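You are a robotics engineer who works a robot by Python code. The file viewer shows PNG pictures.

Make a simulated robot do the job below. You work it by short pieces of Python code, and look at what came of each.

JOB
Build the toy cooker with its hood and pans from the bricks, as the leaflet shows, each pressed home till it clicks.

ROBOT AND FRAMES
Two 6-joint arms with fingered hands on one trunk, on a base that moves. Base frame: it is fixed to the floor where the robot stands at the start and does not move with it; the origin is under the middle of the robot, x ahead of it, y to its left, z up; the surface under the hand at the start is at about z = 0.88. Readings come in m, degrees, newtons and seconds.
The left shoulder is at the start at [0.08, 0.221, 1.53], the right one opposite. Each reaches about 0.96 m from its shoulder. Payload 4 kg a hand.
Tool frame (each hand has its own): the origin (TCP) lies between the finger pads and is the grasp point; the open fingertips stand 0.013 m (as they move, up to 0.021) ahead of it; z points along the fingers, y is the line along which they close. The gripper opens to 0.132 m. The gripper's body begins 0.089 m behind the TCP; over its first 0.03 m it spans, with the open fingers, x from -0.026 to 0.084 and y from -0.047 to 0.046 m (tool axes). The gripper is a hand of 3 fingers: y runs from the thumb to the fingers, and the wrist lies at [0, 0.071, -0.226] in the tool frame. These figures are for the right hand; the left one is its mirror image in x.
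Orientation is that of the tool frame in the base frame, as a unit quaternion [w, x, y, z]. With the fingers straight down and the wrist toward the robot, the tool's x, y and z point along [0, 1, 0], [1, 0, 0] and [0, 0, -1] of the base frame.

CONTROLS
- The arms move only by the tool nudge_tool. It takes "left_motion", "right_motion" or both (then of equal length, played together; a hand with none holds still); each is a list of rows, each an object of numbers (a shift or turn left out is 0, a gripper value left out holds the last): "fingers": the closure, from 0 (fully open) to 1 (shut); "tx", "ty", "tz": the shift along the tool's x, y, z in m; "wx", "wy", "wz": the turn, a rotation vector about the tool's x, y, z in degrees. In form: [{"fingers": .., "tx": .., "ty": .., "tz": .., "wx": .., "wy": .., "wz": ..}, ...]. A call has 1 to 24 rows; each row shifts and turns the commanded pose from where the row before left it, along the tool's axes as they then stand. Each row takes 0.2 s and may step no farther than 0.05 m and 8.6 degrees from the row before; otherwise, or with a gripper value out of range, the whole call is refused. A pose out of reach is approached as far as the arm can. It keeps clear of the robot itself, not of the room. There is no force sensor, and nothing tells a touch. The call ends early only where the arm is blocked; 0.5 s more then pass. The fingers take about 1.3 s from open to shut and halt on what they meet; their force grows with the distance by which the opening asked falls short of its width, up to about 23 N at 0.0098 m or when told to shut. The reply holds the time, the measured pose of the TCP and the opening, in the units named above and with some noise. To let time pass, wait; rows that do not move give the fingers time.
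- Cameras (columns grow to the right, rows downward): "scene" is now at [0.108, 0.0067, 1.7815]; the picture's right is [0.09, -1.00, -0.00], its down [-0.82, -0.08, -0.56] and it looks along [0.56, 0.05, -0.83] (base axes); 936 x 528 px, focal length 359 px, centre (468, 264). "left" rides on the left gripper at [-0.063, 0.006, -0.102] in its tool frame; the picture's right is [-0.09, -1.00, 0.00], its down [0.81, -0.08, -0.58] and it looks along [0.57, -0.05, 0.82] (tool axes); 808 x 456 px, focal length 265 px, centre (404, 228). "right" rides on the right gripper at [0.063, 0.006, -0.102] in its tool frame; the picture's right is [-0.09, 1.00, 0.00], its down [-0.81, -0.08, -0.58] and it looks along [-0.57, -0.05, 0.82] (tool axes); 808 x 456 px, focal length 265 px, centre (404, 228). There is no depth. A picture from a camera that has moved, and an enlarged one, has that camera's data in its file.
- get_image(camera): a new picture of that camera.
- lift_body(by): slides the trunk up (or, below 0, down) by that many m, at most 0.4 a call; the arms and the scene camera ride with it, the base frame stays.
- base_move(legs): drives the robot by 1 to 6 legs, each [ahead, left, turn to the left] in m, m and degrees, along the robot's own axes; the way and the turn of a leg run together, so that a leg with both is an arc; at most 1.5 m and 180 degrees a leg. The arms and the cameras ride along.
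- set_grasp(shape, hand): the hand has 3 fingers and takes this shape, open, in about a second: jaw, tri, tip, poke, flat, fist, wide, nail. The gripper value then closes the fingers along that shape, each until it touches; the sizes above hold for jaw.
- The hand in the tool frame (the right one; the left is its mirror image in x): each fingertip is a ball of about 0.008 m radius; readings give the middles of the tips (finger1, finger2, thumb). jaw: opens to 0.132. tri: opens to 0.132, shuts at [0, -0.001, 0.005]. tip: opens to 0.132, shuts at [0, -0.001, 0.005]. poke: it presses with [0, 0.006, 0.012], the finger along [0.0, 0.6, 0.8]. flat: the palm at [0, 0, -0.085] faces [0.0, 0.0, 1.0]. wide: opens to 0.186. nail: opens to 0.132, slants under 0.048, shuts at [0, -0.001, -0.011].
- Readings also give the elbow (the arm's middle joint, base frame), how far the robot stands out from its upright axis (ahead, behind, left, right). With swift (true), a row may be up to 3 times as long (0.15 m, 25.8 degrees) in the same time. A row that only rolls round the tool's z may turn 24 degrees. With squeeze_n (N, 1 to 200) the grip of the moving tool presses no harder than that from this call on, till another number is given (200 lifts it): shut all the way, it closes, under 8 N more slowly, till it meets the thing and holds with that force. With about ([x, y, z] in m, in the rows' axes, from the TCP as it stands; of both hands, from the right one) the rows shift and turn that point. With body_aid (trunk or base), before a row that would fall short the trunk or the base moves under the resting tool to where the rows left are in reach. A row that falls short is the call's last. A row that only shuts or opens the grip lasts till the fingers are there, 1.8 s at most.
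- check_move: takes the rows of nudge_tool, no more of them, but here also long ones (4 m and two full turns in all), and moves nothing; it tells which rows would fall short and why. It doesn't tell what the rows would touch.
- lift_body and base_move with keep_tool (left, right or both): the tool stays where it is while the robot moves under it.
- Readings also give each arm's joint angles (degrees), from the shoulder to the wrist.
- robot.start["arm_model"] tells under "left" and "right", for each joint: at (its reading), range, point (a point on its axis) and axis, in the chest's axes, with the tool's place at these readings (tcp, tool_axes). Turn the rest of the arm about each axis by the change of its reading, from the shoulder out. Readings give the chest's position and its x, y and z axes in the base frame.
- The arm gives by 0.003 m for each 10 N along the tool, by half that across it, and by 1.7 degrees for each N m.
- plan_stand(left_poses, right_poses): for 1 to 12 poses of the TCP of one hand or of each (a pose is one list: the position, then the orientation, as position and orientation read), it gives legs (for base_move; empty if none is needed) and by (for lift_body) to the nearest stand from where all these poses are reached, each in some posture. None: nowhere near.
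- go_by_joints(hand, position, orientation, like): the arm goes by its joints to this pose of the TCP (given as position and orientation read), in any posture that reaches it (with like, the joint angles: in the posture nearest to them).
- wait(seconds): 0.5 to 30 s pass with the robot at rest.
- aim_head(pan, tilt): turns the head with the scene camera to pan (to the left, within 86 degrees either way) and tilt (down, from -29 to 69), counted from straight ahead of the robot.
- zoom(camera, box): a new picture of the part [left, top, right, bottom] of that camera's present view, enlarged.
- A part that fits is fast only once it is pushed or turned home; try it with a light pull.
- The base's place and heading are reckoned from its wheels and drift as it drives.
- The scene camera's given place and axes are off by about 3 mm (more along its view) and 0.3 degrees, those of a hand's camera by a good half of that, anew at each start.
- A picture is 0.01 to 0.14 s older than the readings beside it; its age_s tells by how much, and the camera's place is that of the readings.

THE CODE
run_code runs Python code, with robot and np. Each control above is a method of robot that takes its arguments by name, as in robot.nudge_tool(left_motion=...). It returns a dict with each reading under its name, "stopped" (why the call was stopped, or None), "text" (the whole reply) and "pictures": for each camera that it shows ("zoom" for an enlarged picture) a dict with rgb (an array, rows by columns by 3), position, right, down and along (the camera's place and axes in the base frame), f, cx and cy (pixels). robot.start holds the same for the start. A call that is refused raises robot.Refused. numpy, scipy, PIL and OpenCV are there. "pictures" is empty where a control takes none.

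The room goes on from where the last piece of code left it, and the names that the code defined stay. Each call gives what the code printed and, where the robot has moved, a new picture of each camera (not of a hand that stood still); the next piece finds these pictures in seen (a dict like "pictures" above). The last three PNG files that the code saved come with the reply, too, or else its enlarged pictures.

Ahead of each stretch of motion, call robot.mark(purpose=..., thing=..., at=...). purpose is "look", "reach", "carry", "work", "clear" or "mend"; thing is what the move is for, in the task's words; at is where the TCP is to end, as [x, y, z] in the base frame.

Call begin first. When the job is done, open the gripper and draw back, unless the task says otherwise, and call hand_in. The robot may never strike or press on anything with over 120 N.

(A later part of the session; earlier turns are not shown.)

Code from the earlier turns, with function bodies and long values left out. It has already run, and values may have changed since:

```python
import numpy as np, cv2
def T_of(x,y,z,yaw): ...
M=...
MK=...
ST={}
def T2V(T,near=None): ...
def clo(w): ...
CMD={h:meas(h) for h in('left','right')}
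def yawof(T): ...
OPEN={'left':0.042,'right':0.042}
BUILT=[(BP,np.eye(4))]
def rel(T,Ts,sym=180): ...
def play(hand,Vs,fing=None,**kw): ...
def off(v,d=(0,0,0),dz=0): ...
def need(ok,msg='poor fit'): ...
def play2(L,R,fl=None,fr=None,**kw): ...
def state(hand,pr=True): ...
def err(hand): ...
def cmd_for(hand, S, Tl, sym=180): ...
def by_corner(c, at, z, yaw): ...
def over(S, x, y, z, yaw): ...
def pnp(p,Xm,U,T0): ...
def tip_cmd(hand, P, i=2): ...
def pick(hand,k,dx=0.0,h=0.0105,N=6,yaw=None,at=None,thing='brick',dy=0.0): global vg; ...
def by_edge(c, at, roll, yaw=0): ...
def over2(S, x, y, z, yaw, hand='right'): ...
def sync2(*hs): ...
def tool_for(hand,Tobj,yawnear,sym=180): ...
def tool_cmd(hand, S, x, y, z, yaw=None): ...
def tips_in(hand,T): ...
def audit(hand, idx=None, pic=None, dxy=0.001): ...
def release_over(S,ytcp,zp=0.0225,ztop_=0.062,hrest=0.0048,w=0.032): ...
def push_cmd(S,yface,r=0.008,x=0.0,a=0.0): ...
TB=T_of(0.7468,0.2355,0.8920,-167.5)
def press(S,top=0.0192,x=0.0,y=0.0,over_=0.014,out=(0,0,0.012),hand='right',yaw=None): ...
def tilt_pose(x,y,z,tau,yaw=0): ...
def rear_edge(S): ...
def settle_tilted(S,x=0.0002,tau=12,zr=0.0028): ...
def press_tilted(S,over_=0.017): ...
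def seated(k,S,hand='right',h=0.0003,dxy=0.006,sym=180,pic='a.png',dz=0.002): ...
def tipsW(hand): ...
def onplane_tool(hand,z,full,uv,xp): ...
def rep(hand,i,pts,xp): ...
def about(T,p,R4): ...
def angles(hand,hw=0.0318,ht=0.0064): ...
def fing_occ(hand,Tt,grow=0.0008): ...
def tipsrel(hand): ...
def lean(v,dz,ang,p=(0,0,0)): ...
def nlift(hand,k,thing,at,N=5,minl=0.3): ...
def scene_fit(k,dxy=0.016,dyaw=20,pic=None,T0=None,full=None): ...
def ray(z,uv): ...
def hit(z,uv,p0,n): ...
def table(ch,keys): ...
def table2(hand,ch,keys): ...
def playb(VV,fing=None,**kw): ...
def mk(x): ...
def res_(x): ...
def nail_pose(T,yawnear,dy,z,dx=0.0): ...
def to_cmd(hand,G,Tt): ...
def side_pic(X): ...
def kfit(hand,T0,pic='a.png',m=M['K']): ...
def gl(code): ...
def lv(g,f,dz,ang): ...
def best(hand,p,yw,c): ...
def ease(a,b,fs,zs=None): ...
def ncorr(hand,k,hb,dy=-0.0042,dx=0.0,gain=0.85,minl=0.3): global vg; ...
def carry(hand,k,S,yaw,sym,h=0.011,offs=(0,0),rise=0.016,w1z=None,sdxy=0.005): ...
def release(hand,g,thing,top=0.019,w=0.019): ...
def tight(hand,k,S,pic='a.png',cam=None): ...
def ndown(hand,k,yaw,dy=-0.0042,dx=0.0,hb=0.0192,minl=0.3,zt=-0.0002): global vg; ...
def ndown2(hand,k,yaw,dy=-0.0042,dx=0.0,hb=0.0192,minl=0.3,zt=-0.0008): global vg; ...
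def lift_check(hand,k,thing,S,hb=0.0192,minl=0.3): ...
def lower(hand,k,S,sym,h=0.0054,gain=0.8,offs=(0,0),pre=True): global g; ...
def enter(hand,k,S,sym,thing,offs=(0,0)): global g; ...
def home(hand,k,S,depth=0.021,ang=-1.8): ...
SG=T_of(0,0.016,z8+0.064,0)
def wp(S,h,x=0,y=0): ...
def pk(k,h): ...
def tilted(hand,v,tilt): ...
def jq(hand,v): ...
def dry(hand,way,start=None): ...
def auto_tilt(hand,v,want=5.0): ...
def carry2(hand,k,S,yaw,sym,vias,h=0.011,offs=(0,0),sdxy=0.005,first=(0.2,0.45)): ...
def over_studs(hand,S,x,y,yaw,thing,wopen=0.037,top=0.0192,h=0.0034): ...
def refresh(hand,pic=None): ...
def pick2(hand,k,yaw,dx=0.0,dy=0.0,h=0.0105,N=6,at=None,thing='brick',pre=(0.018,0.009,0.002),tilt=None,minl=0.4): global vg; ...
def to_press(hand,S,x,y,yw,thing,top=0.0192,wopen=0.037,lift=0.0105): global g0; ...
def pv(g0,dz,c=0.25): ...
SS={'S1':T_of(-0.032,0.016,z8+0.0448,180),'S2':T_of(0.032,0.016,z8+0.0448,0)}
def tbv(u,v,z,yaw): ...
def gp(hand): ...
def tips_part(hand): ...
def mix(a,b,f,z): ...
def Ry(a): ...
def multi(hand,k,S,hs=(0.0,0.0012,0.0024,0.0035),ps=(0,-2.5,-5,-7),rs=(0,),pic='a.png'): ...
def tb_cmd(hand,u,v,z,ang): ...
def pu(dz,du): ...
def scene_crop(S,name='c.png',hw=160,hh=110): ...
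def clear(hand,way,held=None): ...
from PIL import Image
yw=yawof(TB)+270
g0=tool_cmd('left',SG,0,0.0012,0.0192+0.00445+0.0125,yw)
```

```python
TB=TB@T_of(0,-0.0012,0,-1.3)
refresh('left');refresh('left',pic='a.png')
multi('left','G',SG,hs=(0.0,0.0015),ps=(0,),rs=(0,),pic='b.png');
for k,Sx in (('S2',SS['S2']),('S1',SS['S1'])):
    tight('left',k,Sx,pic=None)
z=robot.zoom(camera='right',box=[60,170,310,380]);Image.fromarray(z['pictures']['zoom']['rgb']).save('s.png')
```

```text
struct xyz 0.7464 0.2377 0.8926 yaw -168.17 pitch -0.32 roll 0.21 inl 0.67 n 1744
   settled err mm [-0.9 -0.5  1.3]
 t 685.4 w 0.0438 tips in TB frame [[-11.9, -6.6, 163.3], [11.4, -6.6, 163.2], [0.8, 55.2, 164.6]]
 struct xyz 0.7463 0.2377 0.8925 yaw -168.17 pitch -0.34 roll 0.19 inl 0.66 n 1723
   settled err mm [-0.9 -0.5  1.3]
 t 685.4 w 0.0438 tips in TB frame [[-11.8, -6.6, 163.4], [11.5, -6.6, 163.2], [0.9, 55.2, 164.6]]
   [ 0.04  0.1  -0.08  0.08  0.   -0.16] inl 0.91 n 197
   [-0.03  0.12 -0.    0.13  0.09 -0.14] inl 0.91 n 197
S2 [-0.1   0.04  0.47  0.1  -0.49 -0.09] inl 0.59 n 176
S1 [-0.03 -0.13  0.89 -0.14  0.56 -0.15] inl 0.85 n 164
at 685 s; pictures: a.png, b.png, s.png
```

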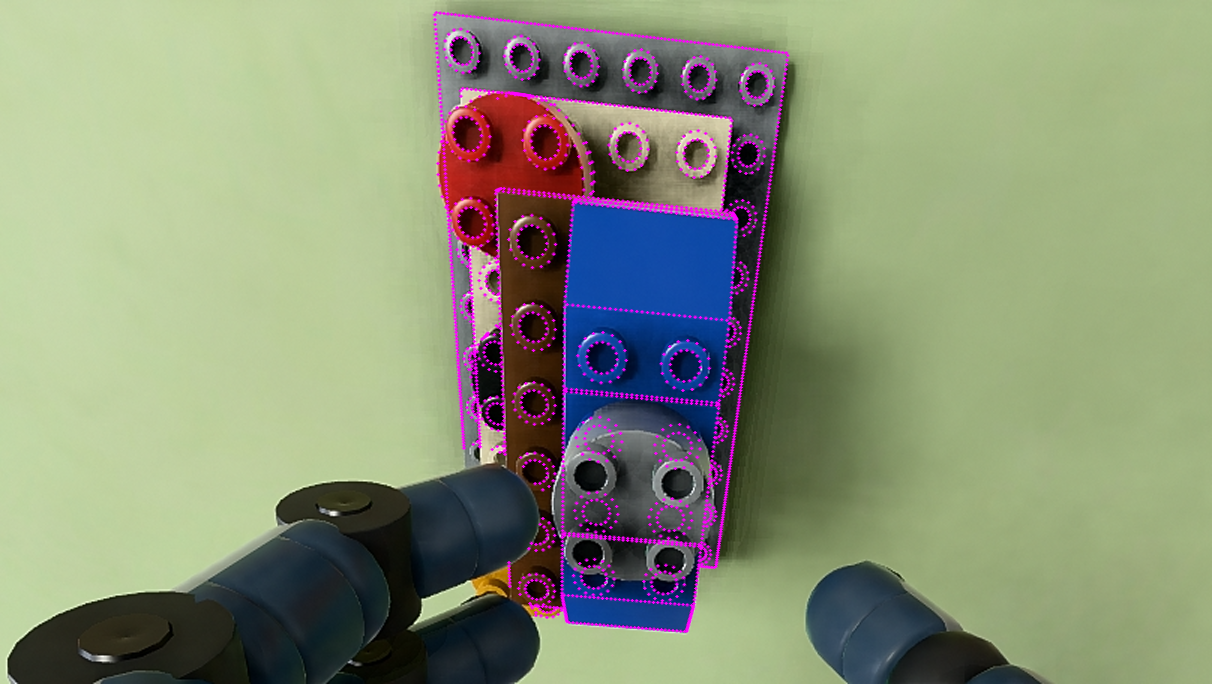

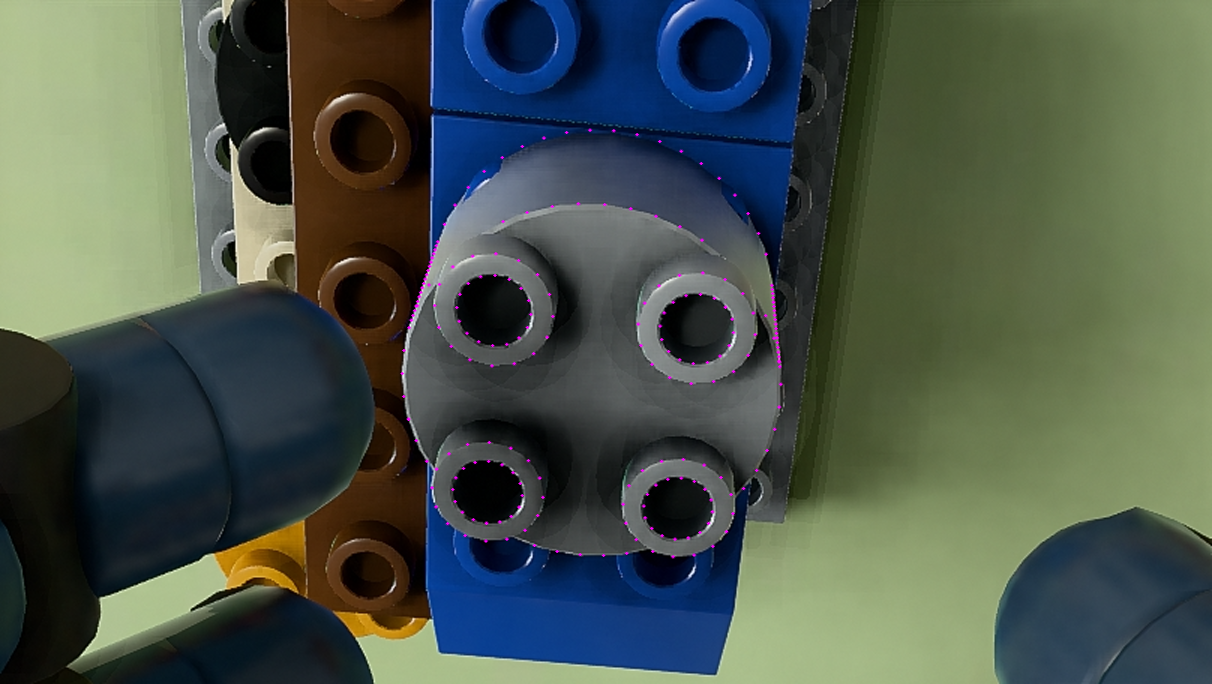

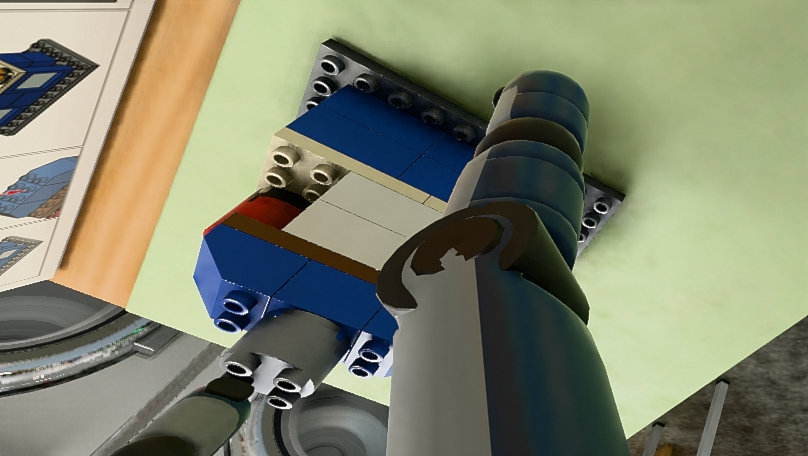

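```python
BUILT.append((M[MK['G']],SG))
c=T2V(CMD['left'],102);vr=np.array([0.72,0.48,1.07,118,0,0]);print(c,jq('left',vr));need(jq('left',vr)[1]>2)
robot.mark(purpose='clear',thing='toy cooker',at=[0.72,0.48,1.07])
N=8;ss=[(1-np.cos(np.pi*(i+1)/N))/2*0.6+0.4*(i+1)/N for i in range(N)]
Vs=[c*(1-s)+vr*s for s in ss]
for v,dz in zip(Vs,(0.012,0.017,0.017,0.014,0.010,0.006,0.003,0)): v[2]+=dz
print(np.array(Vs)[:,:4].round(3))
play('left',Vs,fing=[None,None,None,0.0]+[None]*(N-4));OPEN['left']=0.132
def zs(cam,box,fn):
    z=robot.zoom(camera=cam,box=box);Image.fromarray(z['pictures']['zoom']['rgb']).save(fn)
zs('scene',[440,262,570,338],'s.png')
zs('right',[80,235,215,345],'b.png')
```

```text
[  0.75250229   0.21552558   1.06089426 101.85877119  -0.2189442    0.37552654] ([5, 19, 89, 38, -94, 115], 20.9)
[[  0.75    0.235   1.074 103.034]
 [  0.746   0.265   1.08  104.891]
 [  0.742   0.304   1.081 107.269]
 [  0.736   0.348   1.079 109.929]
 [  0.731   0.391   1.077 112.59 ]
 [  0.726   0.43    1.074 114.968]
 [  0.722   0.461   1.072 116.824]
 [  0.72    0.48    1.07  118.   ]]
 t 688.1 err mm [-0.5  1.  -2. ] w 0.1319 None
at 688 s; pictures: scene, left, s.png, b.png
```

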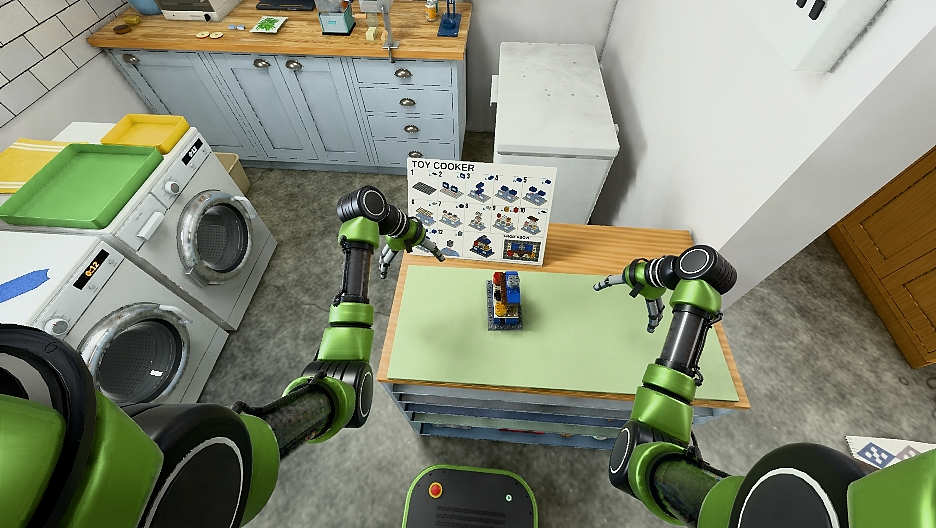

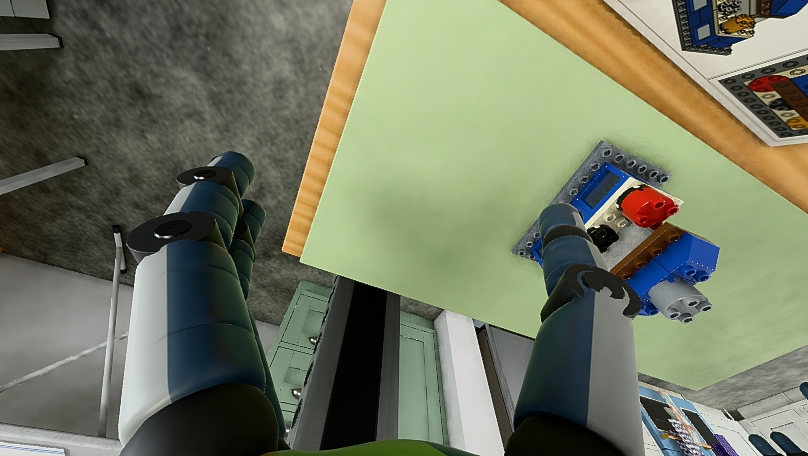

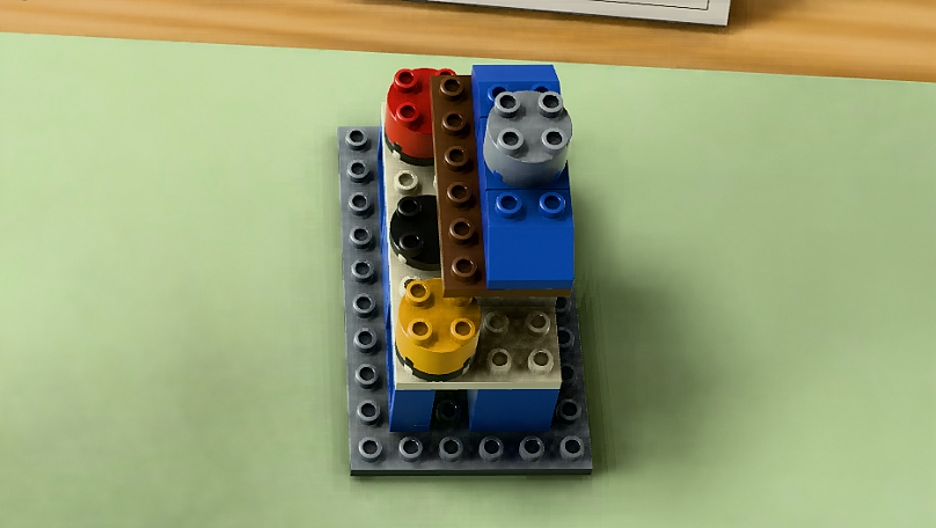

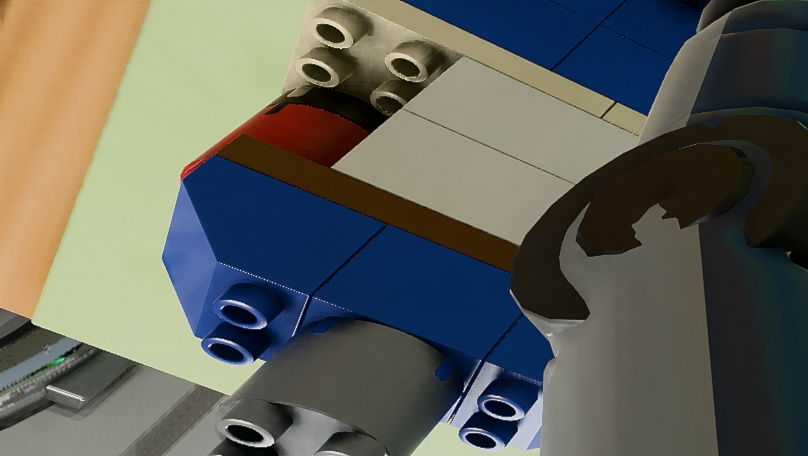

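```python
zs('left',[500,130,760,335],'a.png')
zs('scene',[404,160,562,245],'s.png')
zs('scene',[455,228,550,270],'b.png')
print(len(BUILT))
for m,Sx in BUILT: print(m,rel(Sx,np.eye(4)).round(1))
```

```text
23
{'kind': 'box', 'nx': 10, 'ny': 6, 'h': 0.0056} [0. 0. 0. 0. 0. 0.]
{'kind': 'box', 'nx': 3, 'ny': 1, 'h': 0.0384} [-40.  -24.    5.6   0.    0.    0. ]
{'kind': 'box', 'nx': 3, 'ny': 1, 'h': 0.0384} [ 40.  -24.    5.6   0.    0.    0. ]
{'kind': 'box', 'nx': 4, 'ny': 2, 'h': 0.0192} [ 0.   0.   5.6  0.   0.  90. ]
{'kind': 'box', 'nx': 4, 'ny': 2, 'h': 0.0192} [ 0.   0.  24.8  0.   0.  90. ]
{'kind': 'box', 'nx': 3, 'ny': 2, 'h': 0.0192} [40.  16.   5.6  0.   0.   0. ]
{'kind': 'box', 'nx': 3, 'ny': 2, 'h': 0.0192} [-40.   16.    5.6   0.    0.    0. ]
{'kind': 'box', 'nx': 3, 'ny': 2, 'h': 0.0192} [-40.   16.   24.8   0.    0.    0. ]
{'kind': 'box', 'nx': 3, 'ny': 2, 'h': 0.0192} [40.  16.  24.8  0.   0.   0. ]
{'kind': 'box', 'nx': 4, 'ny': 4, 'h': 0.0064} [-32.   0.  44.   0.   0.   0.]
{'kind': 'box', 'nx': 4, 'ny': 4, 'h': 0.0064} [32.  0. 44.  0.  0.  0.]
{'kind': 'round', 'nx': 2, 'ny': 2, 'h': 0.0064} [-48.  -16.   50.4   0.    0.    0. ]
{'kind': 'round', 'nx': 2, 'ny': 2, 'h': 0.0064} [  0.  -16.   50.4   0.    0.    0. ]
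{'kind': 'round', 'nx': 2, 'ny': 2, 'h': 0.0064} [ 48.  -16.   50.4   0.    0.    0. ]
{'kind': 'box', 'nx': 4, 'ny': 2, 'h': 0.0192} [ 0.  16.  50.4  0.   0.   0. ]
{'kind': 'box', 'nx': 4, 'ny': 2, 'h': 0.0192} [ 0.  16.  69.6  0.   0.   0. ]
{'kind': 'round', 'nx': 2, 'ny': 2, 'h': 0.0192} [ 48.  -16.   56.8   0.    0.    0. ]
{'kind': 'round', 'nx': 2, 'ny': 2, 'h': 0.0192} [-48.  -16.   56.8   0.    0.    0. ]
{'kind': 'box', 'nx': 6, 'ny': 3, 'h': 0.0064} [ 0.   8.  88.8  0.   0.   0. ]
{'kind': 'slope', 'nx': 2, 'ny': 2, 'h': 0.0192} [-32.   16.   95.2   0.    0.    0. ]
{'kind': 'box', 'nx': 2, 'ny': 2, 'h': 0.0192} [ 0.  16.  95.2  0.   0.   0. ]
{'kind': 'slope', 'nx': 2, 'ny': 2, 'h': 0.0192} [32.  16.  95.2  0.   0.   0. ]
{'kind': 'round', 'nx': 2, 'ny': 2, 'h': 0.0192} [  0.   16.  114.4   0.    0.    0. ]
at 688 s; pictures: a.png, s.png, b.png
```

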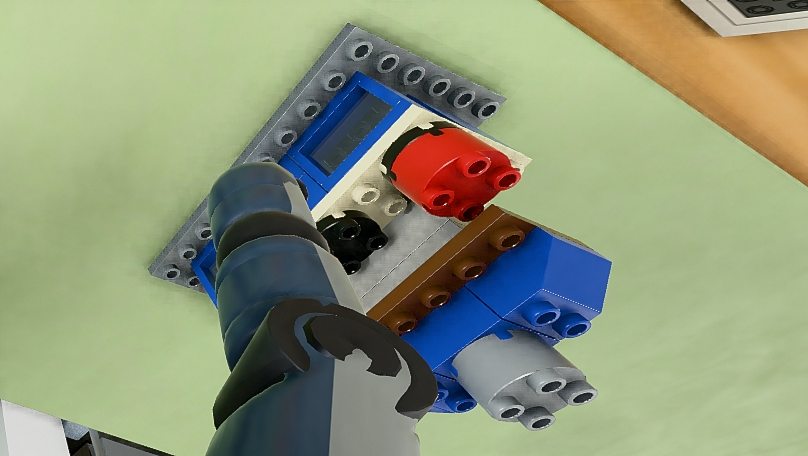

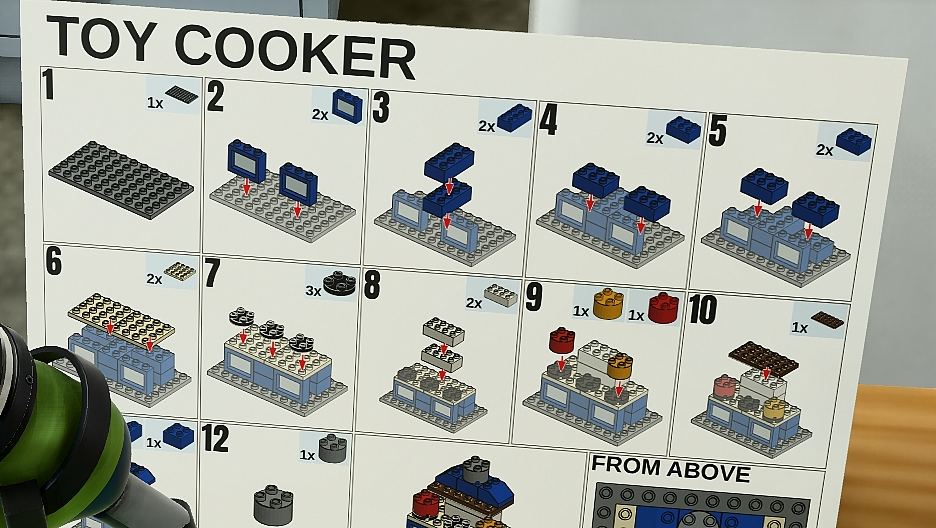

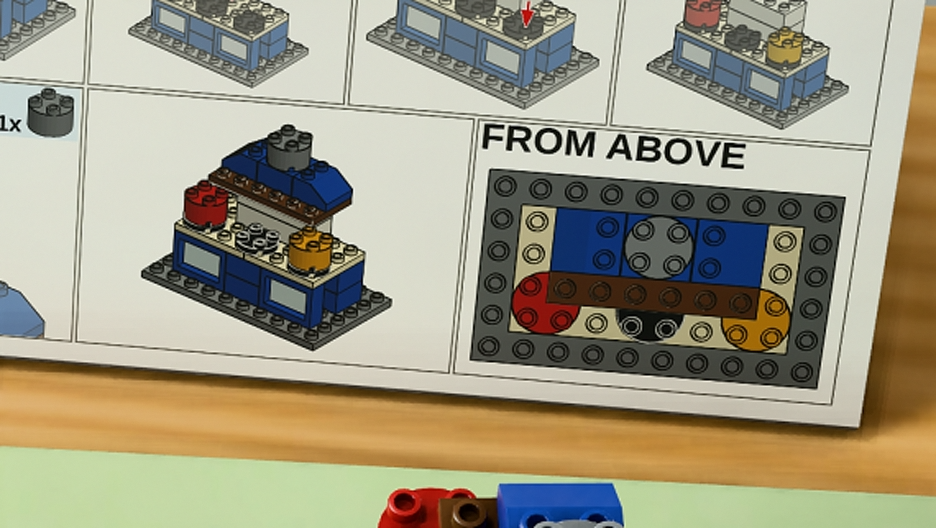

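Request:
hand_in()

```text
Handed in.
```

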